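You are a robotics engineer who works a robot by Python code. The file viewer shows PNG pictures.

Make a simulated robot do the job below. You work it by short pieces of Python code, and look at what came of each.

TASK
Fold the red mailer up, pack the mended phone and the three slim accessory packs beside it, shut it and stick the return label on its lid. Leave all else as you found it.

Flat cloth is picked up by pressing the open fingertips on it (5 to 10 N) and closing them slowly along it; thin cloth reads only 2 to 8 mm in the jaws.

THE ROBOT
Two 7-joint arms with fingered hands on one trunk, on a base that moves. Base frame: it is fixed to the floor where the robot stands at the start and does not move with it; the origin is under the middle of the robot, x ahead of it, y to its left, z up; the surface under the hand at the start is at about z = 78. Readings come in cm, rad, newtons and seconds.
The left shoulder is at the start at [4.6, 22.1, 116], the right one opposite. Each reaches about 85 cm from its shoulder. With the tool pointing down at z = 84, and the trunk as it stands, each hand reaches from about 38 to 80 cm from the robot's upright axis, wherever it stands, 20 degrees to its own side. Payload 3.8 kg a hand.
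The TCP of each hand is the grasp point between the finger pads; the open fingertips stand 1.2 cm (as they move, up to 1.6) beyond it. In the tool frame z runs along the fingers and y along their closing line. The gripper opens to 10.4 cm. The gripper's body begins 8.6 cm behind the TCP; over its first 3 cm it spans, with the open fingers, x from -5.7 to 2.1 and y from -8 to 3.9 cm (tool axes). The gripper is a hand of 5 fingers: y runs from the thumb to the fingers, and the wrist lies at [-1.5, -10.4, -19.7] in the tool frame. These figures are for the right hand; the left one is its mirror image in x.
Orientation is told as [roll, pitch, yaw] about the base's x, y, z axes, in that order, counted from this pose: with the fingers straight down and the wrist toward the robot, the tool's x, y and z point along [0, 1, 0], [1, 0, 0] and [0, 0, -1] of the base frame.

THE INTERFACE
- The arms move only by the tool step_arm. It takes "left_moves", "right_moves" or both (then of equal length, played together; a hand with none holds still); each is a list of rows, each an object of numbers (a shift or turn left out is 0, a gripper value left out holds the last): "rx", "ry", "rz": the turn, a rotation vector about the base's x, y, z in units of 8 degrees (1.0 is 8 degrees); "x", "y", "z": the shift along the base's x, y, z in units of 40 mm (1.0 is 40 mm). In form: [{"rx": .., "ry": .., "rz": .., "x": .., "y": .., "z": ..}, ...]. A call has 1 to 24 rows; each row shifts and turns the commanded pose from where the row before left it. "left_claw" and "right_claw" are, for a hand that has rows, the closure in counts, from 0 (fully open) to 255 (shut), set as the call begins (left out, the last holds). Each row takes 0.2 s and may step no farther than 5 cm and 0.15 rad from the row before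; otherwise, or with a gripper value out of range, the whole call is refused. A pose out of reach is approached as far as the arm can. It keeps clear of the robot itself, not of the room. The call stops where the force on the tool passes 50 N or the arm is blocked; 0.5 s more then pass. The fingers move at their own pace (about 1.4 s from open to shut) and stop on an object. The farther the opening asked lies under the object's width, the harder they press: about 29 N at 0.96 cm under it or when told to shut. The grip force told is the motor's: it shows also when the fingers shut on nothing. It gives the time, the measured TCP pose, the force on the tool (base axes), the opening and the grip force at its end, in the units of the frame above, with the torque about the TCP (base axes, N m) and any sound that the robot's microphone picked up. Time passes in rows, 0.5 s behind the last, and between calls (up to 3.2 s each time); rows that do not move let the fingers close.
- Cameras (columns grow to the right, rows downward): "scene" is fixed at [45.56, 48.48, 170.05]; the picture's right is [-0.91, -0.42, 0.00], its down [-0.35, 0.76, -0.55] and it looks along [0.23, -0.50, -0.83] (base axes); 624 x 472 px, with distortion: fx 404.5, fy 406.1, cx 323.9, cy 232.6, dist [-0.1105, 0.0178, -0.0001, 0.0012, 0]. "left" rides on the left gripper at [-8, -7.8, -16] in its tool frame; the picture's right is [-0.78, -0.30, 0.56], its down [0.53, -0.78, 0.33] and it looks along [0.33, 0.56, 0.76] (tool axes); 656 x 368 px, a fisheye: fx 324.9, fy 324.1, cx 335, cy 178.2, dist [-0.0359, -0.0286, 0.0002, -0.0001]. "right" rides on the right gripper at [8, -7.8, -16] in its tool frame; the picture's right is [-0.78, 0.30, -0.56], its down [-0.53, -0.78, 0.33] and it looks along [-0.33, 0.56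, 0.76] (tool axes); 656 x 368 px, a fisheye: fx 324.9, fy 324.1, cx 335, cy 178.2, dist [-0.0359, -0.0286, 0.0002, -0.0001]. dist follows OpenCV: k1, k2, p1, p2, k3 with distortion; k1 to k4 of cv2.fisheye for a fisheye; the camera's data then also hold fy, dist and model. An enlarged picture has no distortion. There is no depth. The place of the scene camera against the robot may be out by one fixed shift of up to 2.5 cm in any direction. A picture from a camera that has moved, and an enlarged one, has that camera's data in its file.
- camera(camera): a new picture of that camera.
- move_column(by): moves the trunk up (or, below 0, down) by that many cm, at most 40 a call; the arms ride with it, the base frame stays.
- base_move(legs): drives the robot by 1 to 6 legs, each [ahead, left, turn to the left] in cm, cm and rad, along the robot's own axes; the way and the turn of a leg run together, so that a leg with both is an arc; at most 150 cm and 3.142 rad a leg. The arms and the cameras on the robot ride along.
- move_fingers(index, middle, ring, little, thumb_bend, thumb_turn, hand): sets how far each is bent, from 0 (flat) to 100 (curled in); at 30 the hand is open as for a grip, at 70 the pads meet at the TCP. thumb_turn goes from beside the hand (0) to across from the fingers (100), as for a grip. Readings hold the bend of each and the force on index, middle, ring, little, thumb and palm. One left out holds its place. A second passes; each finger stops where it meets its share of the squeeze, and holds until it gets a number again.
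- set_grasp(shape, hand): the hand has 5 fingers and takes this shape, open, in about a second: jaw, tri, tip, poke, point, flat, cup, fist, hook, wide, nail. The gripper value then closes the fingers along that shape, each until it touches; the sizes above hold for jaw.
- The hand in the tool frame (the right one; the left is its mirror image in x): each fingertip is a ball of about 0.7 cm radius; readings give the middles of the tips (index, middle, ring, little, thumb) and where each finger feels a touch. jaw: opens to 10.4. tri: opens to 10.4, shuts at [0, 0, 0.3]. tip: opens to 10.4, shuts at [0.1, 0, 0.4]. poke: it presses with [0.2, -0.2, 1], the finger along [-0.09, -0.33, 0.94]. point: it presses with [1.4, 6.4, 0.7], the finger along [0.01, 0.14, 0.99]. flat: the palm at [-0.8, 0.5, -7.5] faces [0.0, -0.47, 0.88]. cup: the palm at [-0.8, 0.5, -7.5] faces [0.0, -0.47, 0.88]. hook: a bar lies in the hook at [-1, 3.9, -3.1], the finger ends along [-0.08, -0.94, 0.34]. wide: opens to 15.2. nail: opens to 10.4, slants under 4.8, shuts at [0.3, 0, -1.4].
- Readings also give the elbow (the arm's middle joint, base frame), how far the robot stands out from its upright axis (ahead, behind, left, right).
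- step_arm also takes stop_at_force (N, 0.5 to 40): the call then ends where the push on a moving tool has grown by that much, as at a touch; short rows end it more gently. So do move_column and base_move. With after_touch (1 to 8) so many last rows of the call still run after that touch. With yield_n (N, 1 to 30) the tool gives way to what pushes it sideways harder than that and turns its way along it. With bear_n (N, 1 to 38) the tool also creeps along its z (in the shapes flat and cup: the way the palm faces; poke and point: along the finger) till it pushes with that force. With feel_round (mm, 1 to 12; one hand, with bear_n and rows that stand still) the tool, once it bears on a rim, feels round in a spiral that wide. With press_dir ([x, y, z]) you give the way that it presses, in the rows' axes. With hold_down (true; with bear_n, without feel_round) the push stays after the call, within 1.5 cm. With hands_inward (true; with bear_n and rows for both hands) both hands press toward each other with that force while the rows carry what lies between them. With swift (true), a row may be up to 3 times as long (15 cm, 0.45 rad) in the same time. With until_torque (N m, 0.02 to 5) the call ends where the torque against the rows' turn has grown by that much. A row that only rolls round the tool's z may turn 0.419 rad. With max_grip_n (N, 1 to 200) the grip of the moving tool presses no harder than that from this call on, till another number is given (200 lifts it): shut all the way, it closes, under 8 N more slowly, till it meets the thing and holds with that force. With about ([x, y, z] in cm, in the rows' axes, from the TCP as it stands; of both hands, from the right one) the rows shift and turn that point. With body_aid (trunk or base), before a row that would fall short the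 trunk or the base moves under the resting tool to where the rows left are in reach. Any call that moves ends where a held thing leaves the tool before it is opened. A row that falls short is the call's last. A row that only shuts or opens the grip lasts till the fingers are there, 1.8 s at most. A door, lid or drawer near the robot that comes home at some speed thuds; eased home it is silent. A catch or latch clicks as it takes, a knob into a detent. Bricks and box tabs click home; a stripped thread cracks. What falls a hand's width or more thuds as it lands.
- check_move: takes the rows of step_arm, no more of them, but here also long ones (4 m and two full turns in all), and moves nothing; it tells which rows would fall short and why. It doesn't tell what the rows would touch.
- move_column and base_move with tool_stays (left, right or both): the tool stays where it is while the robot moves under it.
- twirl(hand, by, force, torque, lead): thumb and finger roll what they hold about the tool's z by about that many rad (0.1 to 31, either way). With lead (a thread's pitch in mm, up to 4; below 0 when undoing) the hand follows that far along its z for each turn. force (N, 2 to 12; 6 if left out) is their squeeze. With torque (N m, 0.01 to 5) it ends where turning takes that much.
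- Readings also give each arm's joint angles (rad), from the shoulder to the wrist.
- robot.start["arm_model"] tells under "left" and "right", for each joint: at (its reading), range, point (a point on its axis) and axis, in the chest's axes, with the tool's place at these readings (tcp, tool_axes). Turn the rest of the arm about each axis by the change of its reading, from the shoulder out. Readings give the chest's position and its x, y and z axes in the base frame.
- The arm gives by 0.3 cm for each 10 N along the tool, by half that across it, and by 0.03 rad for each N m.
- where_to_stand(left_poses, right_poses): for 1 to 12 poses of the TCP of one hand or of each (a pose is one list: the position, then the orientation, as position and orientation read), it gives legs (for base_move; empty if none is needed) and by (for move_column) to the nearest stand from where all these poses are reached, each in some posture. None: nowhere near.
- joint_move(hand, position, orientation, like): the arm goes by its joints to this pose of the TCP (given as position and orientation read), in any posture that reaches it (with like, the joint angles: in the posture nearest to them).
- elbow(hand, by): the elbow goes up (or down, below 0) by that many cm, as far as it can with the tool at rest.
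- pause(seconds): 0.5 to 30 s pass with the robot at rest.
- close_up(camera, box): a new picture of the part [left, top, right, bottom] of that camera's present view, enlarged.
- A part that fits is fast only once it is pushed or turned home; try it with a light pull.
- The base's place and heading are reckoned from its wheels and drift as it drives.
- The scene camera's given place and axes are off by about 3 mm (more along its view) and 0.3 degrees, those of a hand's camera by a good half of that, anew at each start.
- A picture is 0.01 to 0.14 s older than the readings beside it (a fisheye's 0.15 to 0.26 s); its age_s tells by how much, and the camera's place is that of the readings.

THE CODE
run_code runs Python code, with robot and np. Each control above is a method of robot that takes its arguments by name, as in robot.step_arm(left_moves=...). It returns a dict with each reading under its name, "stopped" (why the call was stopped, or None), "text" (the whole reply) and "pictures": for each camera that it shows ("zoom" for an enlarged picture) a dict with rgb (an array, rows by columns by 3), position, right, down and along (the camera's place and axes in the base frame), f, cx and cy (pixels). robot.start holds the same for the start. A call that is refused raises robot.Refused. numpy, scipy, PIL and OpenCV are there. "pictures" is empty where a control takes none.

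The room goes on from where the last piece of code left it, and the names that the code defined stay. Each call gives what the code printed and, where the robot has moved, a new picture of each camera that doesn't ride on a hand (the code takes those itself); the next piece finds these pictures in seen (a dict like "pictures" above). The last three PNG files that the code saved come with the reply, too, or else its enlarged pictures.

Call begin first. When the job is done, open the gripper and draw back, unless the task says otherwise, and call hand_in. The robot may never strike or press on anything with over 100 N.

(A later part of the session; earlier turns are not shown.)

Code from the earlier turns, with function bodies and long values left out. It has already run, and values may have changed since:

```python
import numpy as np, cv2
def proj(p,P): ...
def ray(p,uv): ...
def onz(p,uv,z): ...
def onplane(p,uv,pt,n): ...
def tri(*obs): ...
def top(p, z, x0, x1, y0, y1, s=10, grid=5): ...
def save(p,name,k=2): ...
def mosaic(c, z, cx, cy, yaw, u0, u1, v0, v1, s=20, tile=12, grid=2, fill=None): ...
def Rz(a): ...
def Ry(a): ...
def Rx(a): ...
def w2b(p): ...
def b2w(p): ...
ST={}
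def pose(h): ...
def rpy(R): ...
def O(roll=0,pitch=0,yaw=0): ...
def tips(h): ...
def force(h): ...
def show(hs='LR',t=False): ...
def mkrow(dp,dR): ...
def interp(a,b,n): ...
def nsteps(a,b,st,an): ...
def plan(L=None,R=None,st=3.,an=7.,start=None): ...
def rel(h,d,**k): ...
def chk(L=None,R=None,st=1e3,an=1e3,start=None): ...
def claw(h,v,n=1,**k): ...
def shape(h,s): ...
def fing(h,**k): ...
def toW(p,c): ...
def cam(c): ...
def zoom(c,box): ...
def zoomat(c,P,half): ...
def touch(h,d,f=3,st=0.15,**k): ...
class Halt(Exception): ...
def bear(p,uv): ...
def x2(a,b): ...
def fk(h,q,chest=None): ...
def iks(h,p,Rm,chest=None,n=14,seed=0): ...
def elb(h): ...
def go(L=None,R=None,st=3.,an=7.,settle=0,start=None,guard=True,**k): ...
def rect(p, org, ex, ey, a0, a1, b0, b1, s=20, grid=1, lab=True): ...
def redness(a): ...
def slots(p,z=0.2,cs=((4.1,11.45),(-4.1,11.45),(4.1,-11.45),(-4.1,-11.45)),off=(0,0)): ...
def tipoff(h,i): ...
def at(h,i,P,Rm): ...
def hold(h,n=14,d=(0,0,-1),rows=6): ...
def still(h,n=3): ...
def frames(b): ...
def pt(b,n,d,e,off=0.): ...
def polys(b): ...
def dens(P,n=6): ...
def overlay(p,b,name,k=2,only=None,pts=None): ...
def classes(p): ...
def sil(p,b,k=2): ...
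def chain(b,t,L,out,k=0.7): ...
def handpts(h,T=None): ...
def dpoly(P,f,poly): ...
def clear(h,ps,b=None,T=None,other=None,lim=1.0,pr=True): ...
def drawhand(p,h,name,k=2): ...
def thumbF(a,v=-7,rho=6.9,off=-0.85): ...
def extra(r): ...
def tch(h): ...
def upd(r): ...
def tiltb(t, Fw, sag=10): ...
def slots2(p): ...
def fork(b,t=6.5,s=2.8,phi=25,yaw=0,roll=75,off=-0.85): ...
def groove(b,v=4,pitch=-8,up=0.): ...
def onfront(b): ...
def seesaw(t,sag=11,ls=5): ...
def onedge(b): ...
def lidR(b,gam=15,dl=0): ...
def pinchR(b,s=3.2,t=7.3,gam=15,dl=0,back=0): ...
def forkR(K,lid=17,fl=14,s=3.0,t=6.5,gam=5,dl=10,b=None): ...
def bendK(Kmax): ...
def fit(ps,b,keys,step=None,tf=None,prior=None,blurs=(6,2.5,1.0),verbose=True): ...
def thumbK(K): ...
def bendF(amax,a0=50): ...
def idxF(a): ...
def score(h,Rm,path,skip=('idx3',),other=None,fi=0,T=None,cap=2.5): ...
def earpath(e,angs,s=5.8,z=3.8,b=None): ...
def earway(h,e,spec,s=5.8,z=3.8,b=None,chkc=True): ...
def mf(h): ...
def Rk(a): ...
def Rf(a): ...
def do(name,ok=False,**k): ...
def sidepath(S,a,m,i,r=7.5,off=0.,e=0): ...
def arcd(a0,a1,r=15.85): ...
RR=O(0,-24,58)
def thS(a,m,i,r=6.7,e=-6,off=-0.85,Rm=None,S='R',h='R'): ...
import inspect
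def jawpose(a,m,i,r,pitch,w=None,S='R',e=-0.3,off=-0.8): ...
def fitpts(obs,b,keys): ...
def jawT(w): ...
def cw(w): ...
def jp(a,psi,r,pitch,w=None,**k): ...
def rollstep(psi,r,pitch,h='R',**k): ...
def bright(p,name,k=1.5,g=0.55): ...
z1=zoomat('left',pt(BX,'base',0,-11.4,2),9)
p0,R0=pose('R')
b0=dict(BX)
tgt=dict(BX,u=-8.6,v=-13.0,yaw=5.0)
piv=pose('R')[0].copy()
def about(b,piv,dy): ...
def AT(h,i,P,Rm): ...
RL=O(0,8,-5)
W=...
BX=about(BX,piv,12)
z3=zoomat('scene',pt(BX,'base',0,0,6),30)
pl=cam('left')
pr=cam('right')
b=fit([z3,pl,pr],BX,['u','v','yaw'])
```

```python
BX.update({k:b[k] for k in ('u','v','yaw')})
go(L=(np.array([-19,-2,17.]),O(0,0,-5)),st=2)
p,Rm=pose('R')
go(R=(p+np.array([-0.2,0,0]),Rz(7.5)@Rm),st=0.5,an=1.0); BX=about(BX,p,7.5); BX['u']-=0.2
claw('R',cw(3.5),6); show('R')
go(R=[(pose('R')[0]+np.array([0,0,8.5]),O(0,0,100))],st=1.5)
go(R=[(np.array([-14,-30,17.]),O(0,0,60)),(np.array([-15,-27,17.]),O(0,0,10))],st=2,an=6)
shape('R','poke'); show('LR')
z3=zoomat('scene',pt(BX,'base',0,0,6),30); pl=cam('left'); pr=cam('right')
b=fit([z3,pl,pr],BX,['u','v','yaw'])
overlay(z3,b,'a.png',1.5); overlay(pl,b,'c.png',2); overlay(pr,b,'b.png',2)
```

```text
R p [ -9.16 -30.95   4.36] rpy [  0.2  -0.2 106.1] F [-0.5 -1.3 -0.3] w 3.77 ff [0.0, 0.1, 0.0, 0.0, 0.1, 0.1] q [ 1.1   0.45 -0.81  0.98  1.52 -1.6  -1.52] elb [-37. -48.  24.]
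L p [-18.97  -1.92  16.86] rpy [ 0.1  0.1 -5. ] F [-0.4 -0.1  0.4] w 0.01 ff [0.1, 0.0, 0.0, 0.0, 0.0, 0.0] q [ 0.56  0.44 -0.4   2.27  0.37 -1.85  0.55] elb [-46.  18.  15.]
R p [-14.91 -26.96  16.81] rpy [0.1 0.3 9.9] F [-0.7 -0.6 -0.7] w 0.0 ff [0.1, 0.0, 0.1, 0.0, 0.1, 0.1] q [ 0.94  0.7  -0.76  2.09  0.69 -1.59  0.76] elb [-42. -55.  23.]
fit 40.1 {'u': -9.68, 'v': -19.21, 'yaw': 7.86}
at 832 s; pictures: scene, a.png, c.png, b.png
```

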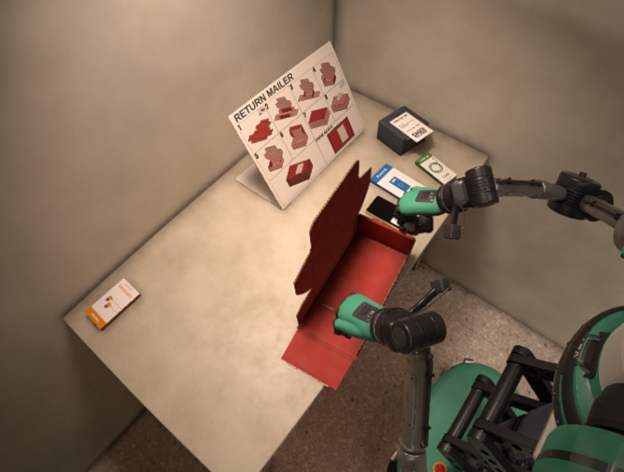

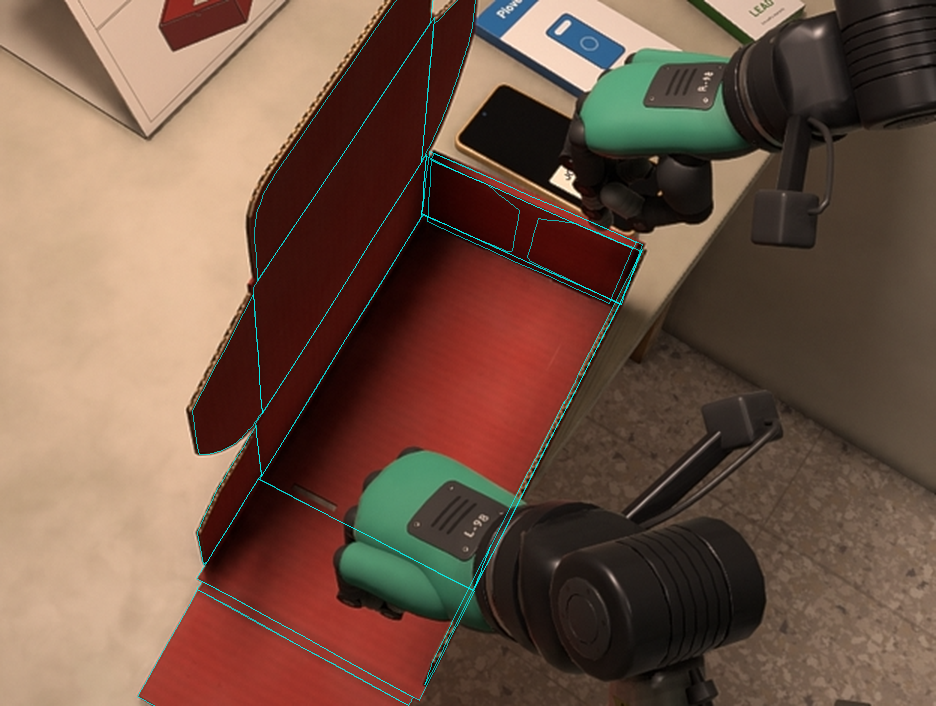

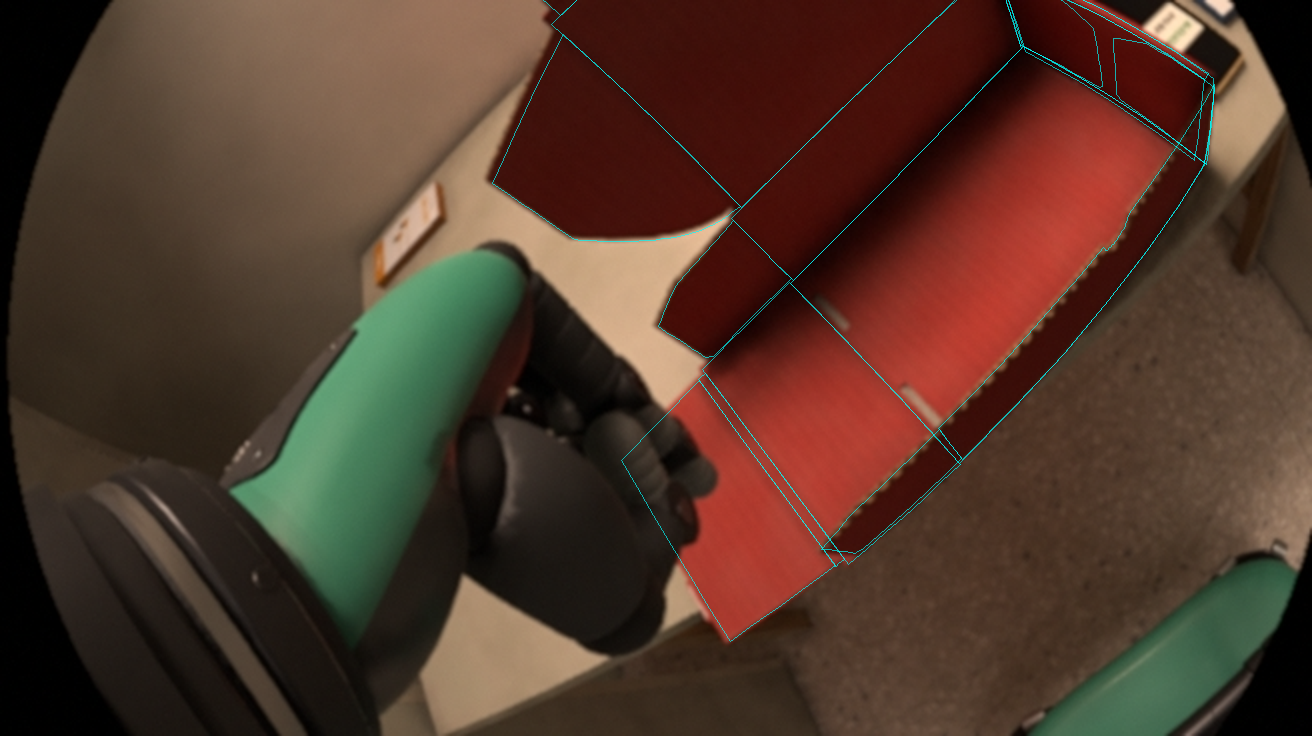

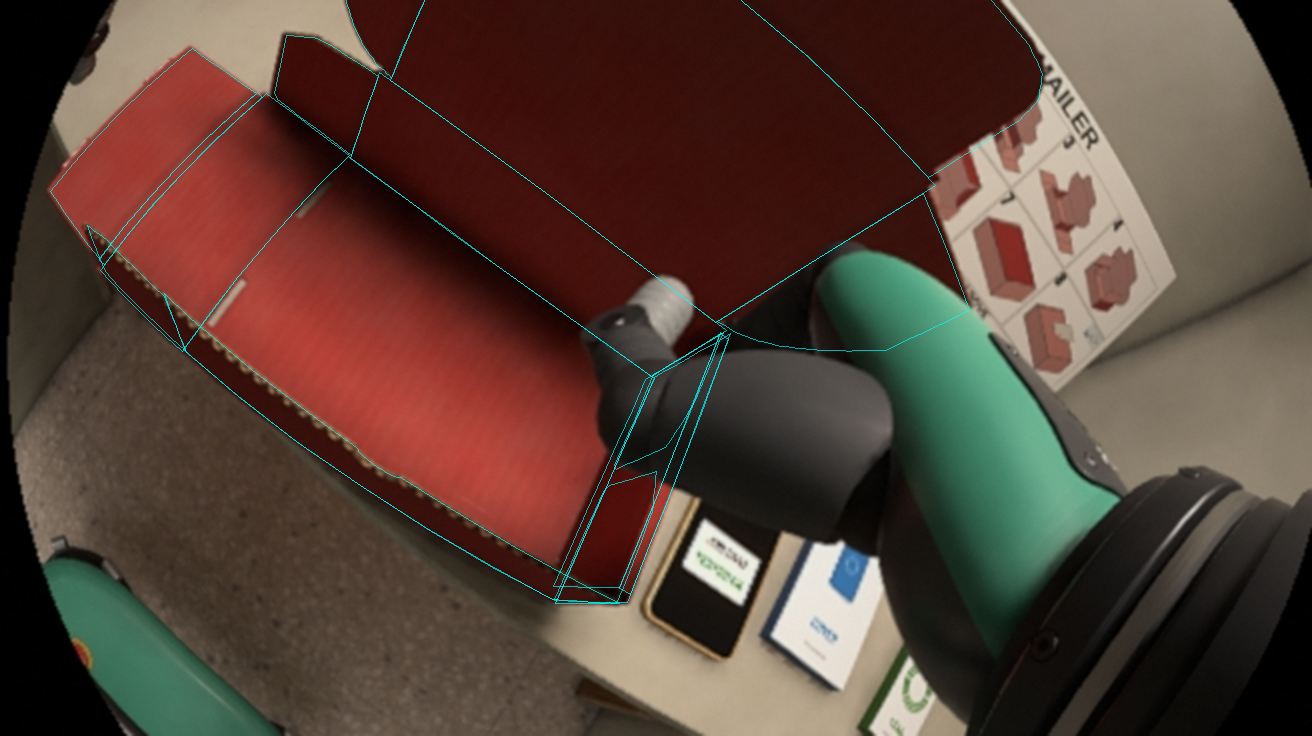

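```python
BX.update({k:b[k] for k in ('u','v','yaw')})
still('R',4); print(ST['right_fingertips'],ST['right_bend'])
RH=O(0,0,8)
q=AT('R',0,pt(BX,'base',0.6,-4.6,1.4),RH); clear('R',q,BX,other=pose('L'),lim=1.5)
def mir(Rm):
    r=rpy(Rm); return O(-r[0],r[1],-r[2])
fing('L',index=28); still('L',4); print(ST['left_fingertips'])
specK=[(a,mir(Rk(a))) for a in (-12,0,20,40,60,80,100,115,130)]
specF=[(a,mir(Rf(a))) for a in (-12,0,20,40,60,80,100,115,130)]
def earway2(h,e,spec,s=5.8,z=3.8,b=None,other=None):
    b=dict(b or BX); W=[]
    for a,Rm in spec:
        bb=dict(b,**{e:a}); w=AT(h,0,pt(bb,e,s,z,-0.85),Rm); W.append(w)
        print(a,end=''); clear(h,w,dict(b,**{e:max(a,0)}),other=other,lim=1.2)
    return W
WK=earway2('L','eKL',specK,other=q)
WF=earway2('L','eFL',specF,b=dict(BX,eKL=92),other=q)
print(chk(L=WK)[:200]); print(chk(L=WF)[:200])
```

```text
[[0.38, 0.11, 0.29], [-0.87, -0.41, -4.69], [-2.48, -0.6, -5.54], [-3.87, -0.87, -6.11], [0.62, -0.41, -4.13]] [71.0, 93.0, 95.0, 96.0, 100.0, 100.0]
    R [ -8.5 -24.1   1.8] base/idx3:0.57 table/idx3:0.87
[[-0.46, 1.24, 0.71], [0.9, -0.4, -4.72], [2.51, -0.71, -5.6], [3.63, -0.92, -6.1], [-0.53, -0.38, -4.15]]
-12    L [-3.3  0.3  4. ] eKL/th2:0.69 eKL/th3:0.89
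0    L [-4.5  0.5  4. ] eKL/idx3:0.02 eKL/idx2:1.16
20    L [-6.4  0.2  4.1] eKL/idx3:0.02
40    L [-8.  -0.7  4.2] eKL/idx3:0.02
60    L [-9.2 -2.2  4.3] eKL/idx3:0.02 eKL/idx2:0.78 fL/palm:0.79
80    L [-9.8 -4.   4.4] fL/palm:-0.36 eKL/idx3:0.02 fL/idx1:0.14 eKL/idx2:0.19 fL/mid1:0.19 eKL/idx1:0.76
100    L [-9.7 -6.   4.4] fL/palm:-1.17 fL/mid1:-0.67 fL/ring1:-0.58 eKL/idx1:-0.52 eKL/idx2:-0.5 eKL/idx3:-0.37 eKL/mid1:-0.29 eKL/mid2:-0.22 fL/idx1:0.6
115    L [-9.2 -7.5  4.4] fL/palm:-1.42 fL/mid1:-0.92 fL/ring1:-0.89 eKL/idx2:-0.87 eKL/mid1:-0.78 eKL/idx3:-0.63 eKL/mid2:-0.61 eKL/idx1:-0.59 lid/palm:-0.26
130    L [-8.4 -8.8  4.4] fL/palm:-1.44 lid/palm:-1 K/ring1:-0.93 lid/mid1:-0.89 eKL/mid2:-0.88 eKL/ring2:-0.88 eKL/idx2:-0.85 eKL/idx3:-0.8 lid/ring1:-0.64
-12    L [-23.1  -2.5   4.1] eFL/idx2:0.4 eFL/mid1:0.52 eFL/mid2:0.59 eFL/idx3:0.62 eFL/idx1:0.78
0    L [-21.9  -2.1   4.1] eFL/idx2:-0.75 eFL/idx3:-0.57 eFL/idx1:0.56 eFL/mid2:0.69 eFL/mid1:0.98
20    L [-19.8  -1.7   4.2] eFL/idx2:-0.66 eFL/idx3:-0.54 eFL/idx1:0.66 eFL/mid2:0.8 eFL/mid1:0.97
40    L [-17.6  -2.    4.3] eFL/idx2:-0.59 eFL/idx3:-0.49 eFL/idx1:0.75 eFL/mid2:0.92 eFL/mid1:0.99
60    L [-15.8  -3.1   4.3] eFL/idx2:-0.49 eFL/idx3:-0.41 eFL/idx1:0.83 eFL/mid1:1.06 eFL/mid2:1.07
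80    L [-14.4  -4.6   4.4] eFL/idx2:-0.37 eFL/idx3:-0.32 eFL/idx1:0.93 eFL/mid1:1.2
100    L [-13.6  -6.5   4.4] eFL/idx2:-0.25 eFL/idx3:-0.2 eKL/mid1:0.94 eKL/mid2:1.01 eFL/idx1:1.02 eKL/ring1:1.02 eKL/ring2:1.09
115    L [-13.5  -8.    4.4] eFL/idx2:-0.17 eFL/idx3:-0.12 eKL/ring2:0.68 eKL/ring1:0.74 eFL/idx1:1.09 eKL/mid2:1.09 eKL/lit1:1.17
130    L [-13.7  -9.5   4.3] eFL/idx2:-0.07 eFL/idx3:-0.02 eKL/ring2:0.72 eKL/ring3:0.77 eKL/lit2:0.92 eKL/lit3:0.97 eFL/idx1:1.16
every row is in reach | left fingertips at the last pose, as now bent (base frame): [[60.6, 9.4, 82.1], [62.7, 13.1, 86.1], [64.0, 14.4, 86.0], [65.0, 15.3, 85.9], [61.5, 12.1, 86.3]]
every row is in reach | left fingertips at the last pose, as now bent (base frame): [[54.7, 9.9, 82.1], [56.5, 13.2, 86.6], [58.2, 13.9, 87.1], [59.4, 14.3, 87.3], [55.0, 12.8, 86.3]]
at 835 s; pictures: scene
```

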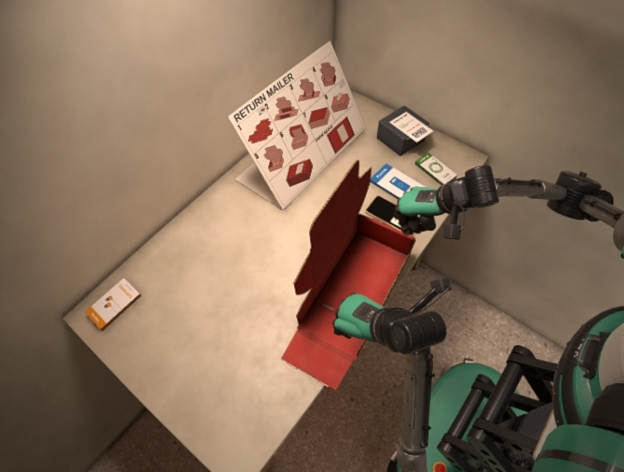

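```python
go(R=[(q[0]+np.array([-2,0,12]),RH),(q[0]+np.array([0,0,4]),RH),q],st=2)
hold('R',14); show('R',True)
print(ST['left_fingertips'],ST['left_bend'])
fing('L',index=28); print(ST['left_fingertips'],ST['left_bend'])
still('L',4); print(ST['left_fingertips'],ST['left_bend']); show('R')
```

```text
R p [ -8.46 -24.15   1.25] rpy [ 0.2 -1.   8.1] F [ 1.9 -1.1 13.7] w 0.0 ff [13.7, 0.1, 0.1, 0.1, 0.0, 0.0] q [ 0.82  0.53 -0.94  1.66  0.41 -1.19  0.76] elb [-42. -50.  19.]
  bend [71.0, 93.0, 95.0, 96.0, 100.0, 100.0] tips [[-8.68, -23.9, 1.02], [-8.83, -25.1, 5.93], [-8.8, -26.73, 6.77], [-8.88, -28.14, 7.33], [-9.02, -23.58, 5.28]]
[[-0.6, 5.76, 0.26], [0.9, -0.4, -4.72], [2.51, -0.71, -5.6], [3.63, -0.92, -6.1], [-0.53, -0.38, -4.15]] [30.0, 93.0, 95.0, 96.0, 100.0, 100.0]
[[-0.6, 5.76, 0.26], [0.9, -0.4, -4.72], [2.51, -0.71, -5.6], [3.63, -0.92, -6.1], [-0.53, -0.38, -4.15]] [30.0, 93.0, 95.0, 96.0, 100.0, 100.0]
[[-0.52, 5.89, 0.28], [0.9, -0.4, -4.72], [2.51, -0.71, -5.6], [3.63, -0.92, -6.1], [-0.53, -0.38, -4.15]] [30.0, 93.0, 95.0, 96.0, 100.0, 100.0]
R p [ -8.6  -24.15   1.39] rpy [ 0.2 -1.   8.1] F [-1.9 -1.5 15.1] w 0.0 ff [14.9, 0.1, 0.0, 0.0, 0.0, 0.0] q [ 0.82  0.53 -0.94  1.67  0.41 -1.19  0.76] elb [-42. -50.  19.]
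at 842 s; pictures: scene
```

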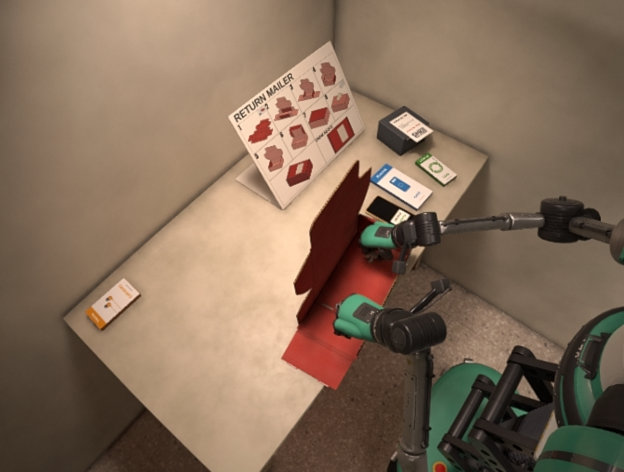

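```python
z3=zoomat('scene',pt(BX,'base',0,0,6),30); pl=cam('left')
b=fit([z3,pl],BX,['u','v','yaw']); BX.update({k:b[k] for k in ('u','v','yaw')})
WK=earway2('L','eKL',specK,other=pose('R'))
WF=earway2('L','eFL',specF,b=dict(BX,eKL=92),other=pose('R'))
print(chk(L=WK)[:30]); print(chk(L=WF)[:30])
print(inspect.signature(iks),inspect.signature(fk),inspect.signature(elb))
```

```text
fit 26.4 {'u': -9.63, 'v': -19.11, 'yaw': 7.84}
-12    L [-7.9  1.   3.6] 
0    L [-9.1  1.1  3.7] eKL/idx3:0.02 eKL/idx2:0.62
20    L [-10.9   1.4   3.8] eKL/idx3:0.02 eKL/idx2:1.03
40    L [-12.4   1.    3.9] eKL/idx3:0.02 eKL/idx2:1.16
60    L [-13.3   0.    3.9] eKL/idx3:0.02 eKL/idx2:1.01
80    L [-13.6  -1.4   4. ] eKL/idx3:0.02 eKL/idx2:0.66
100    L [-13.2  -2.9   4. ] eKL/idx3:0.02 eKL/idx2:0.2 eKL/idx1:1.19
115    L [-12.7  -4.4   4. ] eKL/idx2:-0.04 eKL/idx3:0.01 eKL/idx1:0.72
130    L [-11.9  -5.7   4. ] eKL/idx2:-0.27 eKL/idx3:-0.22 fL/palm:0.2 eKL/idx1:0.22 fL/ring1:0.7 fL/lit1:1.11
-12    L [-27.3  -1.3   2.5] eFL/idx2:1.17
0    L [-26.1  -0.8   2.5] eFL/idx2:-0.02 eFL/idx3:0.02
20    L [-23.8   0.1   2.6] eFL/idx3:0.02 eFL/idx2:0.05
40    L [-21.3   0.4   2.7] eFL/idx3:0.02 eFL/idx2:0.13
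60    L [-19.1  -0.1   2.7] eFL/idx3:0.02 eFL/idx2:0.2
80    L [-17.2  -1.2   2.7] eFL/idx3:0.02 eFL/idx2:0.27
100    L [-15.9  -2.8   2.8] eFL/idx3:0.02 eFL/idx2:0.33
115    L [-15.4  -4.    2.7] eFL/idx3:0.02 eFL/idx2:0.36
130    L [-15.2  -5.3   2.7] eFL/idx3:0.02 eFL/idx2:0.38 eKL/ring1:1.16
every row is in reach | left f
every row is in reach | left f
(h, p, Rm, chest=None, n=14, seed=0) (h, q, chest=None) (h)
at 842 s; pictures: scene, 814_zoom.png
```

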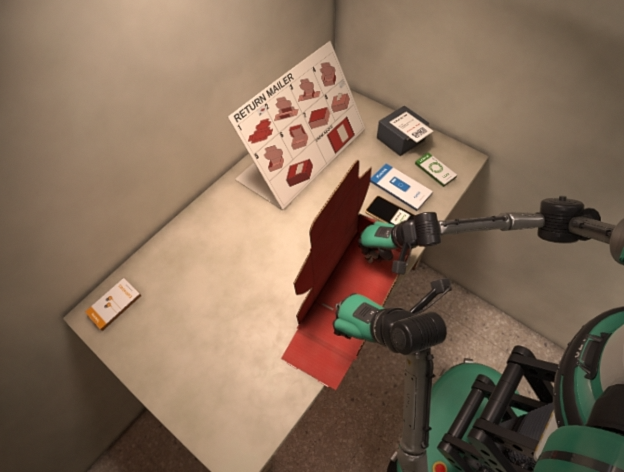

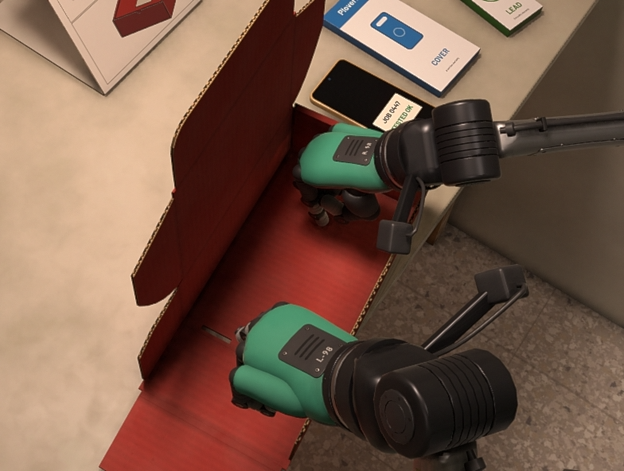

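```python
A=[(np.array([-15,3,13.]),O(-25,0,-8)),(WK[0][0]+np.array([-2,4,4]),WK[0][1]),(WK[0][0]+np.array([0,3.5,0]),WK[0][1]),WK[0]]
for w in A: clear('L',w,BX,other=pose('R'),lim=1.5)
go(L=A[:2],st=2,an=5); show('L')
go(L=A[2:],st=1.5); show('L')
go(L=WK[1:],st=0.8,an=3); show('LR')
z3=zoomat('scene',pt(BX,'base',0,8,4),18); overlay(z3,dict(BX,eKL=130),'a.png',1.5)
pr=cam('right'); overlay(pr,dict(BX,eKL=130),'b.png',2)
```

```text
L [-15.   3.  13.] 
    L [-9.9  5.   7.6] 
    L [-7.9  4.5  3.6] 
    L [-7.9  1.   3.6] eKL/idx3:1.21 eKL/mid1:1.47
L p [-9.64  4.88  7.66] rpy [-47.9  -0.5 -10.1] F [-0.2 -0.9  0.1] w 6.1 ff [0.0, 0.0, 0.0, 0.0, 0.1, 0.0] q [ 0.45  0.33  0.14  1.51  1.16 -1.36  0.01] elb [-49.  16.  13.]
L p [-8.08  0.83  3.7 ] rpy [-47.8   0.3  -9.9] F [-0.2  0.2  0.9] w 6.11 ff [0.0, 0.0, 0.1, 0.1, 0.1, 0.0] q [ 0.48  0.26  0.06  1.4   1.1  -1.26 -0.03] elb [-48.  14.  12.]
L p [-11.89  -5.68   3.99] rpy [-30.4  -0.1 -41.9] F [-2.1  0.3  0. ] w 5.98 ff [1.0, 0.0, 0.0, 0.0, 0.1, 0.1] q [ 0.63  0.27 -0.21  1.39  1.09 -1.47 -0.33] elb [-44.  14.  14.]
R p [ -8.69 -24.07   1.43] rpy [ 0.2 -0.9  8.1] F [-3.8 -1.8 13.7] w 0.0 ff [13.4, 0.1, 0.1, 0.0, 0.0, 0.1] q [ 0.82  0.53 -0.94  1.67  0.42 -1.2   0.76] elb [-42. -50.  19.]
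at 853 s; pictures: scene, a.png, b.png
```

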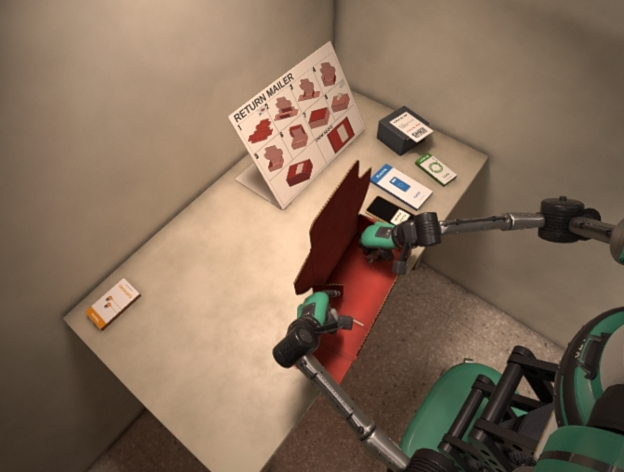

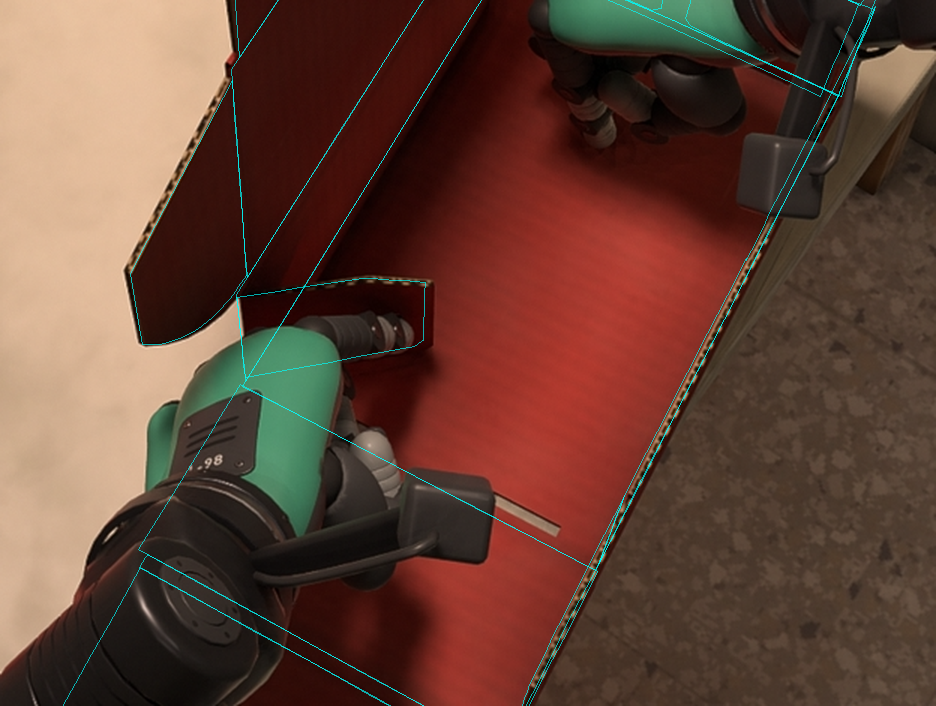

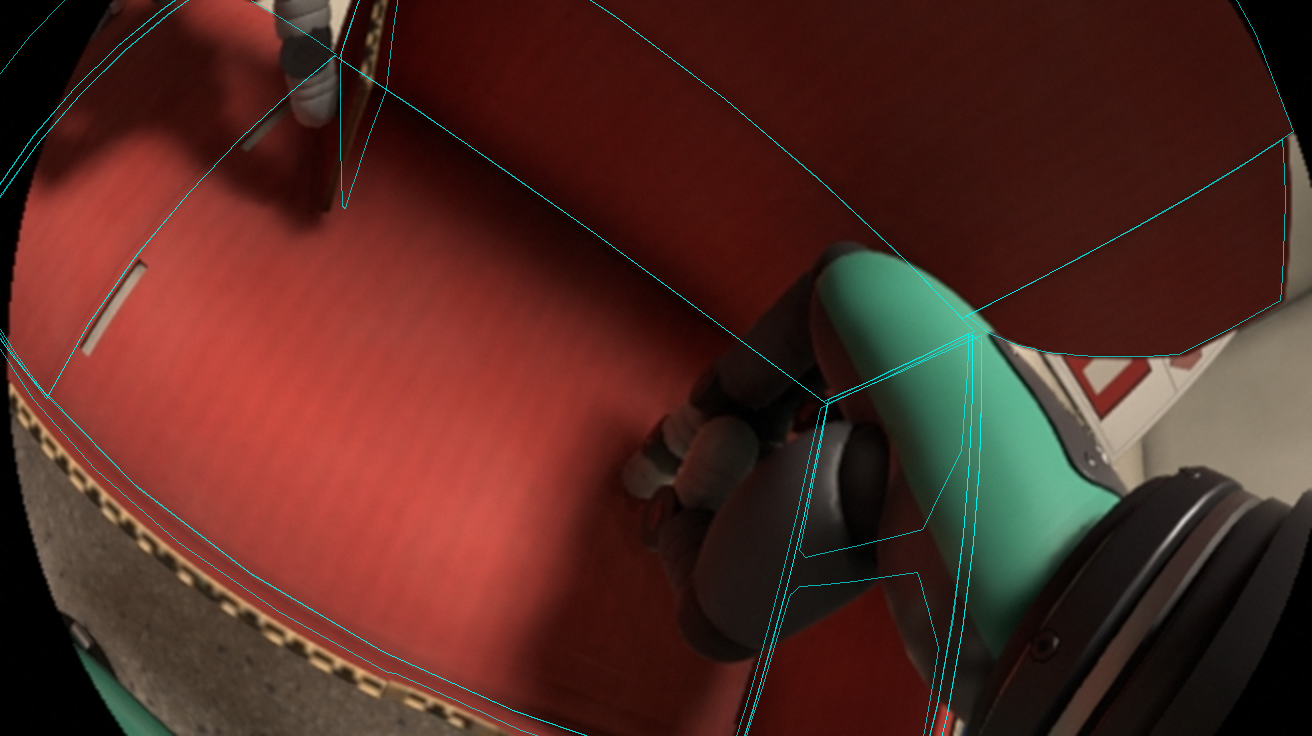

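```python
go(L=[WK[7],WK[6],WK[5],WK[4]],st=1.2,an=4)
bb=dict(BX,eKL=92)
A=[(WK[4][0]+np.array([0,4,4]),WK[4][1]),(np.array([-17,6,11.]),O(-20,-8,-15)),(WF[0][0]+np.array([0.5,6,7]),WF[0][1]),(WF[0][0]+np.array([-0.5,4,1]),WF[0][1]),WF[0]]
for w in A: clear('L',w,bb,other=pose('R'),lim=1.5)
go(L=A[:2],st=2,an=5)
z3=zoomat('scene',pt(BX,'base',0,8,4),18); overlay(z3,bb,'a.png',1.5)
go(L=A[2:],st=1.5,an=5); show('L')
go(L=WF[1:],st=0.8,an=3); show('LR')
z3=zoomat('scene',pt(BX,'base',0,8,4),18); overlay(z3,dict(bb,eFL=130),'c.png',1.5)
pr=cam('right'); overlay(pr,dict(bb,eFL=130),'b.png',2)
```

```text
L [-13.3   4.    7.9] 
    L [-17.   6.  11.] 
    L [-26.8   4.7   9.5] 
    L [-27.8   2.7   3.5] 
    L [-27.3  -1.3   2.5] eFL/idx2:1.16 eFL/idx3:1.21
L p [-27.26  -1.32   2.3 ] rpy [-10.  -14.8 -14.7] F [ 0.5 -0.9 -0.2] w 6.2 ff [0.0, 0.0, 0.1, 0.0, 0.1, 0.0] q [-0.4   0.21 -0.03  2.4   0.41 -0.96 -0.08] elb [-72.  13.  12.]
L p [-15.42  -5.24   2.8 ] rpy [ -9.7 -15.1 -69.6] F [-0.3  0.5 -0.4] w 6.03 ff [1.0, 0.1, 0.0, 0.1, 0.1, 0.1] q [ 0.5   0.42 -0.29  1.55  1.32 -1.37 -0.9 ] elb [-48.  18.  14.]
R p [ -8.64 -24.02   1.46] rpy [ 0.2 -0.9  8.1] F [-3.8 -0.7 13.9] w 0.0 ff [13.8, 0.0, 0.0, 0.0, 0.1, 0.0] q [ 0.82  0.53 -0.94  1.67  0.41 -1.19  0.76] elb [-42. -50.  19.]
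at 869 s; pictures: scene, a.png, c.png, b.png
```

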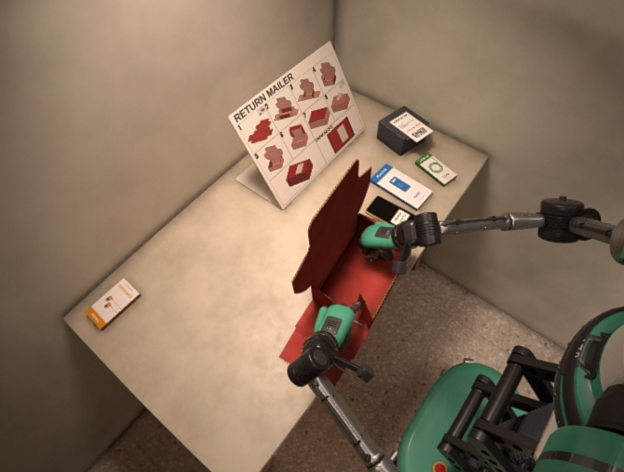

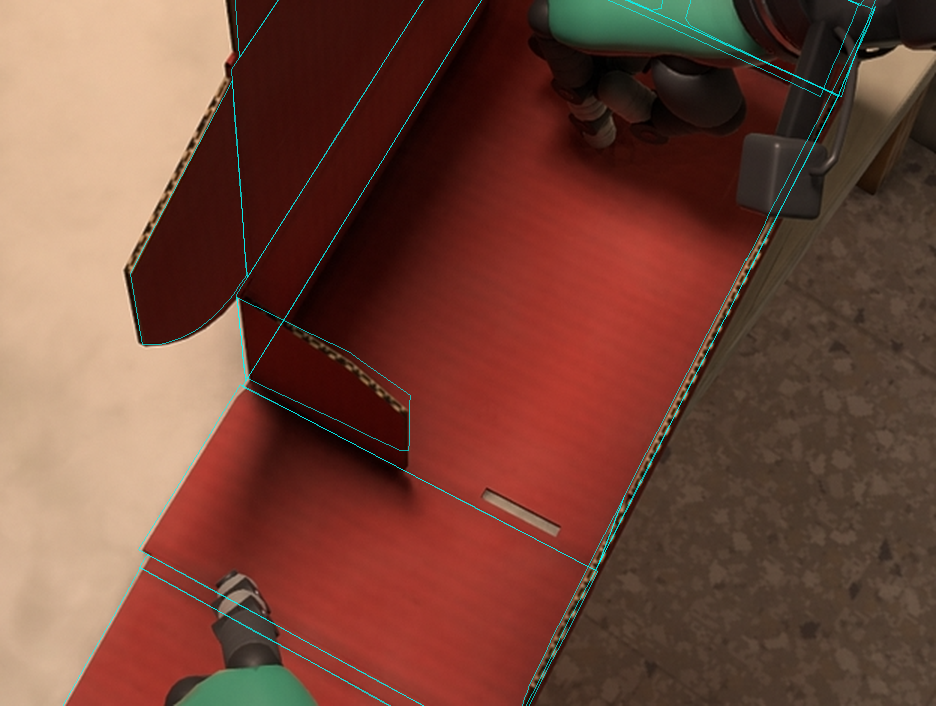

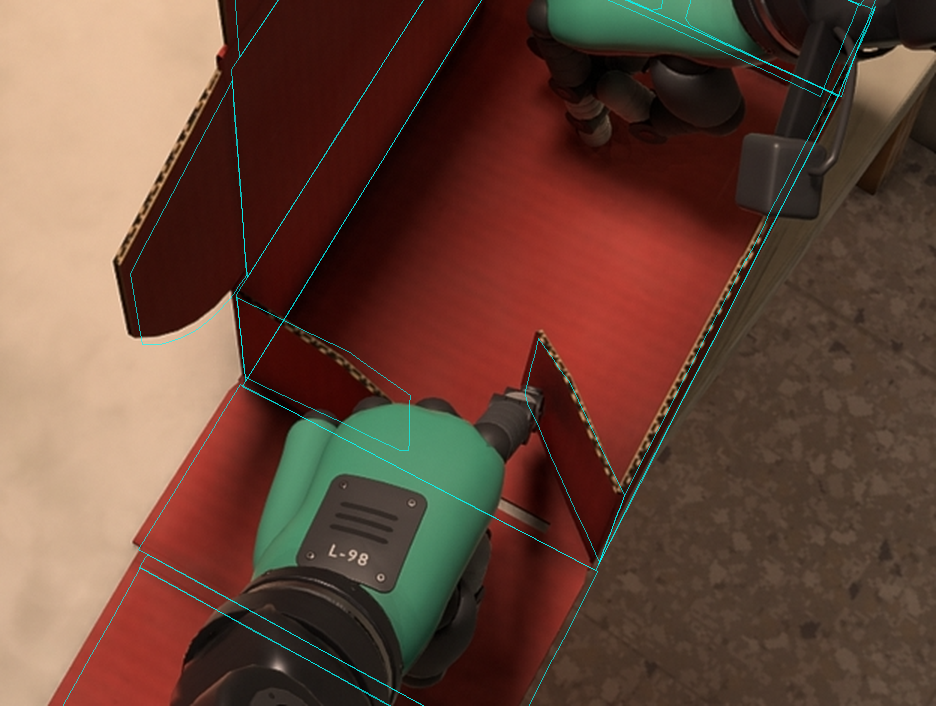

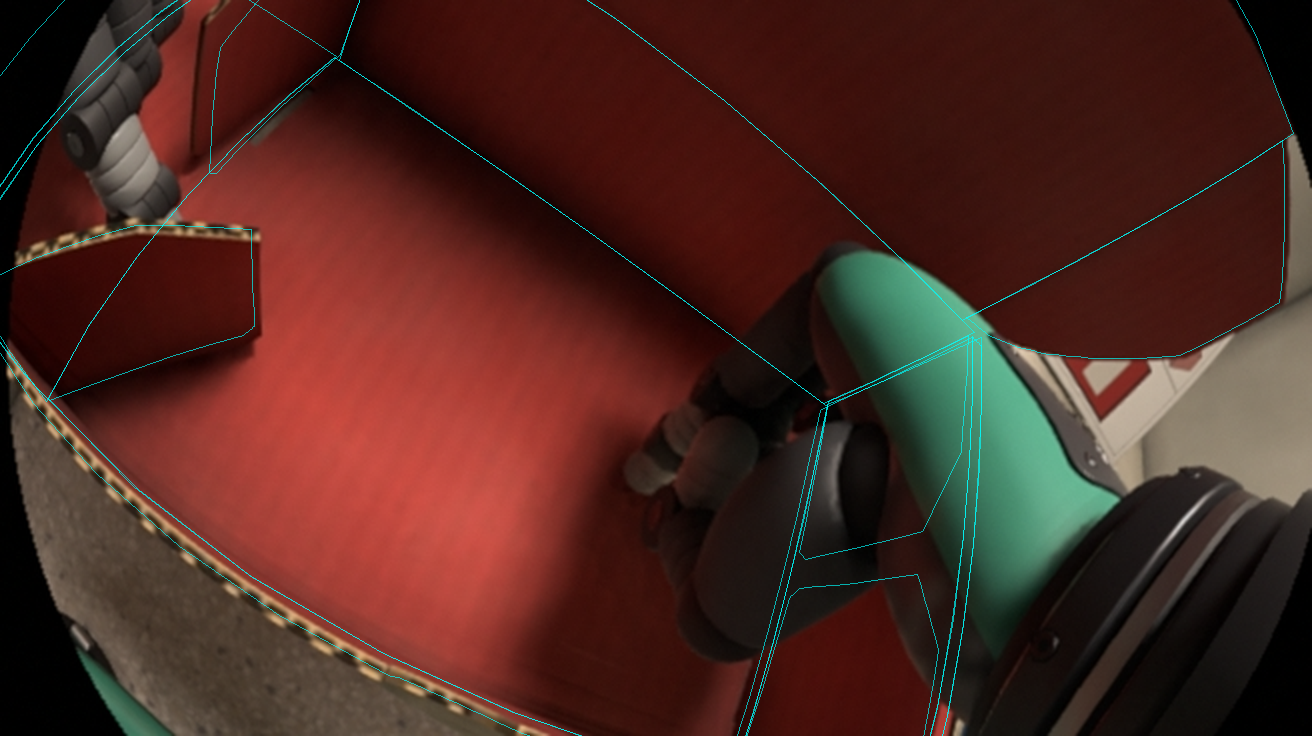

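```python
go(L=[WF[7],WF[6],WF[5],WF[4]],st=1.2,an=4)
go(L=[(WF[4][0]+np.array([-1,6,5]),WF[4][1]),(np.array([-20,10,13.]),O(0,-10,-30))],st=2,an=5)
BX.update(eKL=86,eFL=90)
z3=zoomat('scene',pt(BX,'base',0,8,4),22); pl=cam('left'); pr=cam('right')
b=fit([z3,pl],BX,['u','v','yaw']); BX.update({k:b[k] for k in ('u','v','yaw')})
overlay(z3,BX,'a.png',1.5); overlay(pl,BX,'c.png',2); overlay(pr,BX,'b.png',2)
print(pt(BX,'iL',7.5,-7.15),pt(BX,'iL',6.7,-7.15),pt(BX,'sL',7.8,-7.9)); show('L')
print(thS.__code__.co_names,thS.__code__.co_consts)
for k in ['R1','R2','R3','R4']:
    if k in globals(): print(k,rpy(globals()[k]) if np.shape(globals()[k])==(3,3) else globals()[k])
```

```text
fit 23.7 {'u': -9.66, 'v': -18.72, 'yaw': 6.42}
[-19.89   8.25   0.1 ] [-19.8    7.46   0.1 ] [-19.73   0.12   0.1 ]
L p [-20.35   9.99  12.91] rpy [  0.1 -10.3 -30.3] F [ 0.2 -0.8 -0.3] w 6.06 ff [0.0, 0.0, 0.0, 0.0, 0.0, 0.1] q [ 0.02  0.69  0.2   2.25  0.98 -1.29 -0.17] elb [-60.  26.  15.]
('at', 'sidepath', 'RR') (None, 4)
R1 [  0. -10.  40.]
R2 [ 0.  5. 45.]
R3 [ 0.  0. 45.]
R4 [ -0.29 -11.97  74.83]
at 875 s; pictures: scene, a.png, c.png, b.png
```

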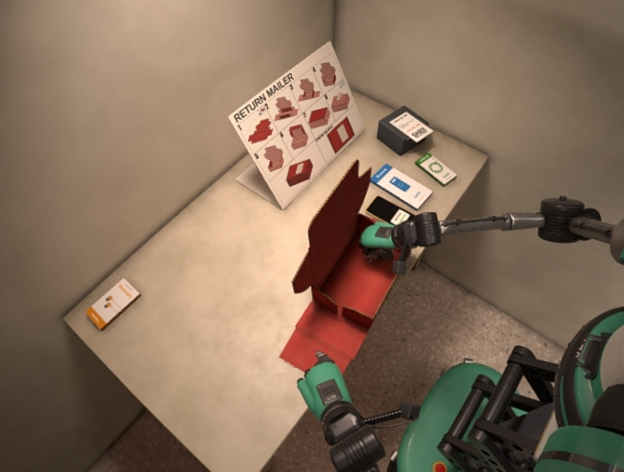

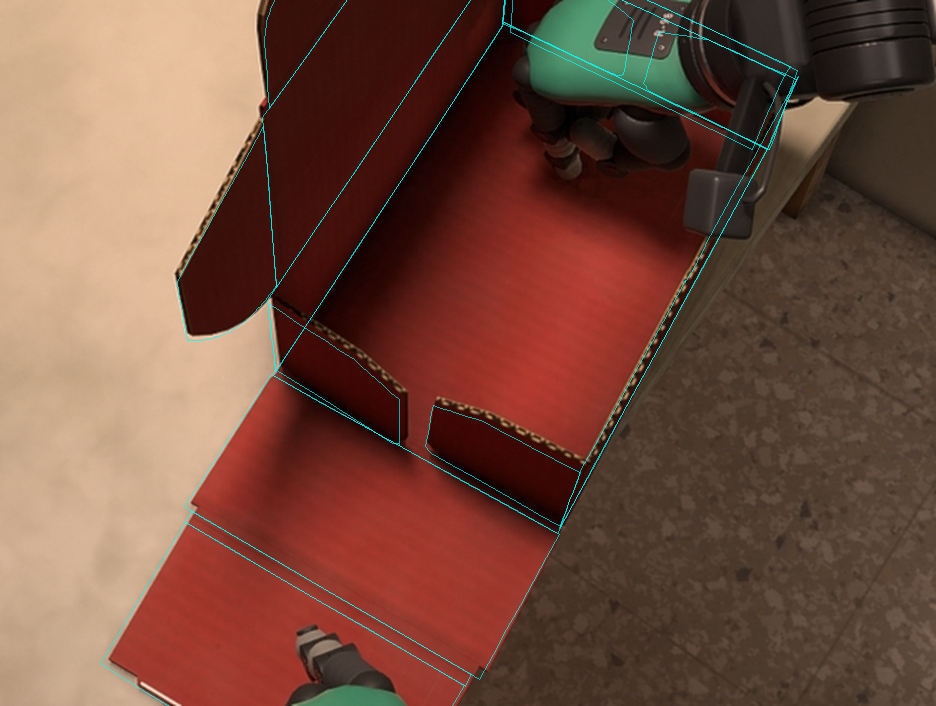

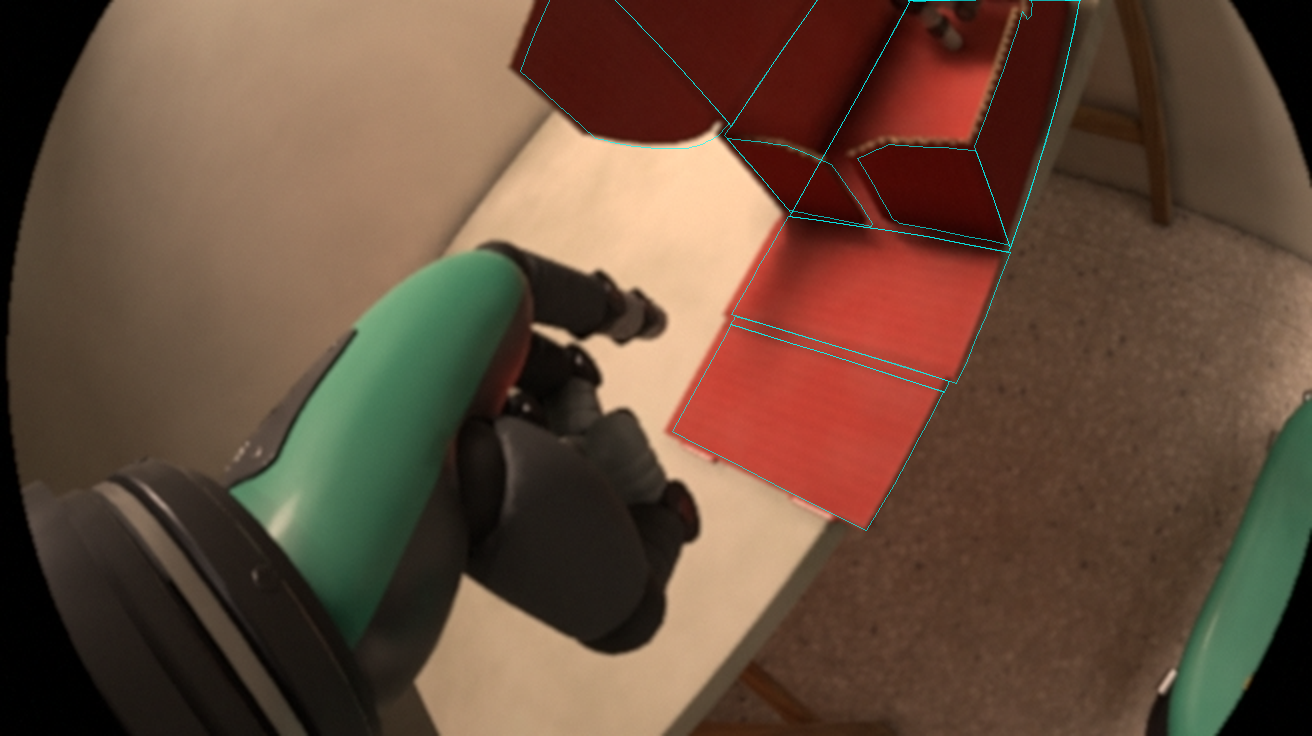

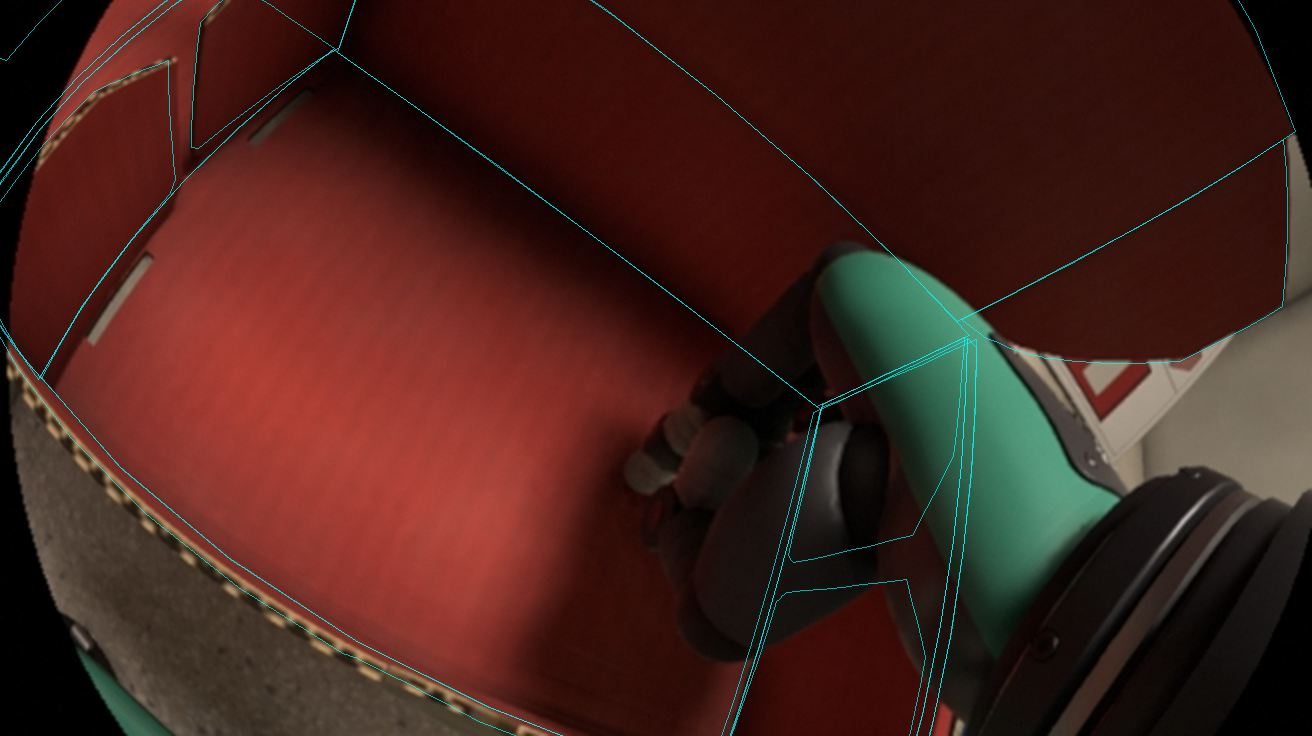

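```python
Rn=O(0,0,-15)
W=[AT('L',0,pt(BX,'iL',5.5,9.5,4),Rn),AT('L',0,pt(BX,'iL',5.5,9.0,0.9),Rn)]
for w in W: clear('L',w,BX,other=pose('R'),lim=1.5)
go(L=W,st=2); touch('L',[0,0,-0.8],f=1.5); show('L',True)
rel('L',[0,0,0.08])
d=Rz(BX['yaw'])@np.array([-1,-0.15,0])
rel('L',d*3.2,st=0.3); show('LR',True)
rel('L',np.array([0.6,0,4]),st=1)
go(L=(np.array([-20,9,10.]),O(0,-15,-20)),st=2)
z3=zoomat('scene',pt(BX,'base',0,8,4),24); pl=cam('left'); pr=cam('right')
b=fit([z3,pl],dict(BX,yaw=BX['yaw']+3),['u','v','yaw']); BX.update({k:b[k] for k in ('u','v','yaw')})
overlay(z3,BX,'a.png',1.5); overlay(pl,BX,'c.png',2)
print(pt(BX,'iL',7.5,-7.15),pt(BX,'iL',6.7,-7.15),pt(BX,'sL',7.8,-7.9)); show('L')
print(rpy(RR))
```

```text
L [-8.7 10.2  4.4] 
    L [-9.2 10.2  1.2] table/idx3:0.37 iL/idx3:1.15
[step_arm] stopped in row 6 (left hand): touch
  off L [-0.09  0.19  0.46] 0.1 deg
L p [-8.94 10.22  0.62] rpy [ -0.2   0.2 -14.4] F [0.1 0.1 1.3] w 6.38 ff [0.9, 0.0, 0.1, 0.1, 0.1, 0.0] q [ 0.42  0.53 -0.23  1.67  0.59 -1.19  0.01] elb [-50.  21.  14.]
  bend [26.0, 93.0, 95.0, 96.0, 100.0, 100.0] tips [[-2.92, 8.04, 0.63], [-9.08, 11.2, 5.34], [-8.98, 12.84, 6.21], [-8.9, 13.98, 6.71], [-9.42, 9.81, 4.77]]
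L p [-11.84   9.36   0.77] rpy [ -0.1   0.1 -14.3] F [2.  0.7 1.3] w 6.47 ff [2.5, 0.1, 0.0, 0.1, 0.1, 0.1] q [ 0.32  0.56 -0.2   1.81  0.57 -1.21  0.06] elb [-53.  21.  14.]
  bend [25.0, 93.0, 95.0, 96.0, 100.0, 100.0] tips [[-5.82, 6.99, 0.72], [-11.99, 10.34, 5.49], [-11.89, 11.98, 6.37], [-11.82, 13.11, 6.86], [-12.33, 8.95, 4.92]]
R p [ -8.57 -24.03   1.34] rpy [ 0.3 -1.3  8.1] F [-0.3 -1.1 14.9] w 0.0 ff [14.6, 0.0, 0.0, 0.0, 0.0, 0.1] q [ 0.82  0.53 -0.94  1.67  0.41 -1.19  0.76] elb [-42. -50.  19.]
  bend [68.0, 93.0, 95.0, 96.0, 100.0, 100.0] tips [[-8.14, -23.78, 0.99], [-8.96, -24.99, 6.01], [-8.94, -26.62, 6.85], [-9.02, -28.04, 7.41], [-9.06, -23.46, 5.45]]
fit 20.0 {'u': -9.38, 'v': -19.19, 'yaw': 8.55}
[-20.6    7.39   0.1 ] [-20.48   6.6    0.1 ] [-20.14  -0.73   0.1 ]
L p [-20.     8.92  10.04] rpy [  0.2 -15.1 -20.1] F [-0.9  0.8  0.6] w 6.21 ff [0.1, 0.1, 0.0, 0.0, 0.0, 0.0] q [-0.13  0.65  0.16  2.33  0.73 -1.08  0.02] elb [-63.  25.  15.]
[ -0. -24.  58.]
at 889 s; pictures: scene, a.png, c.png
```

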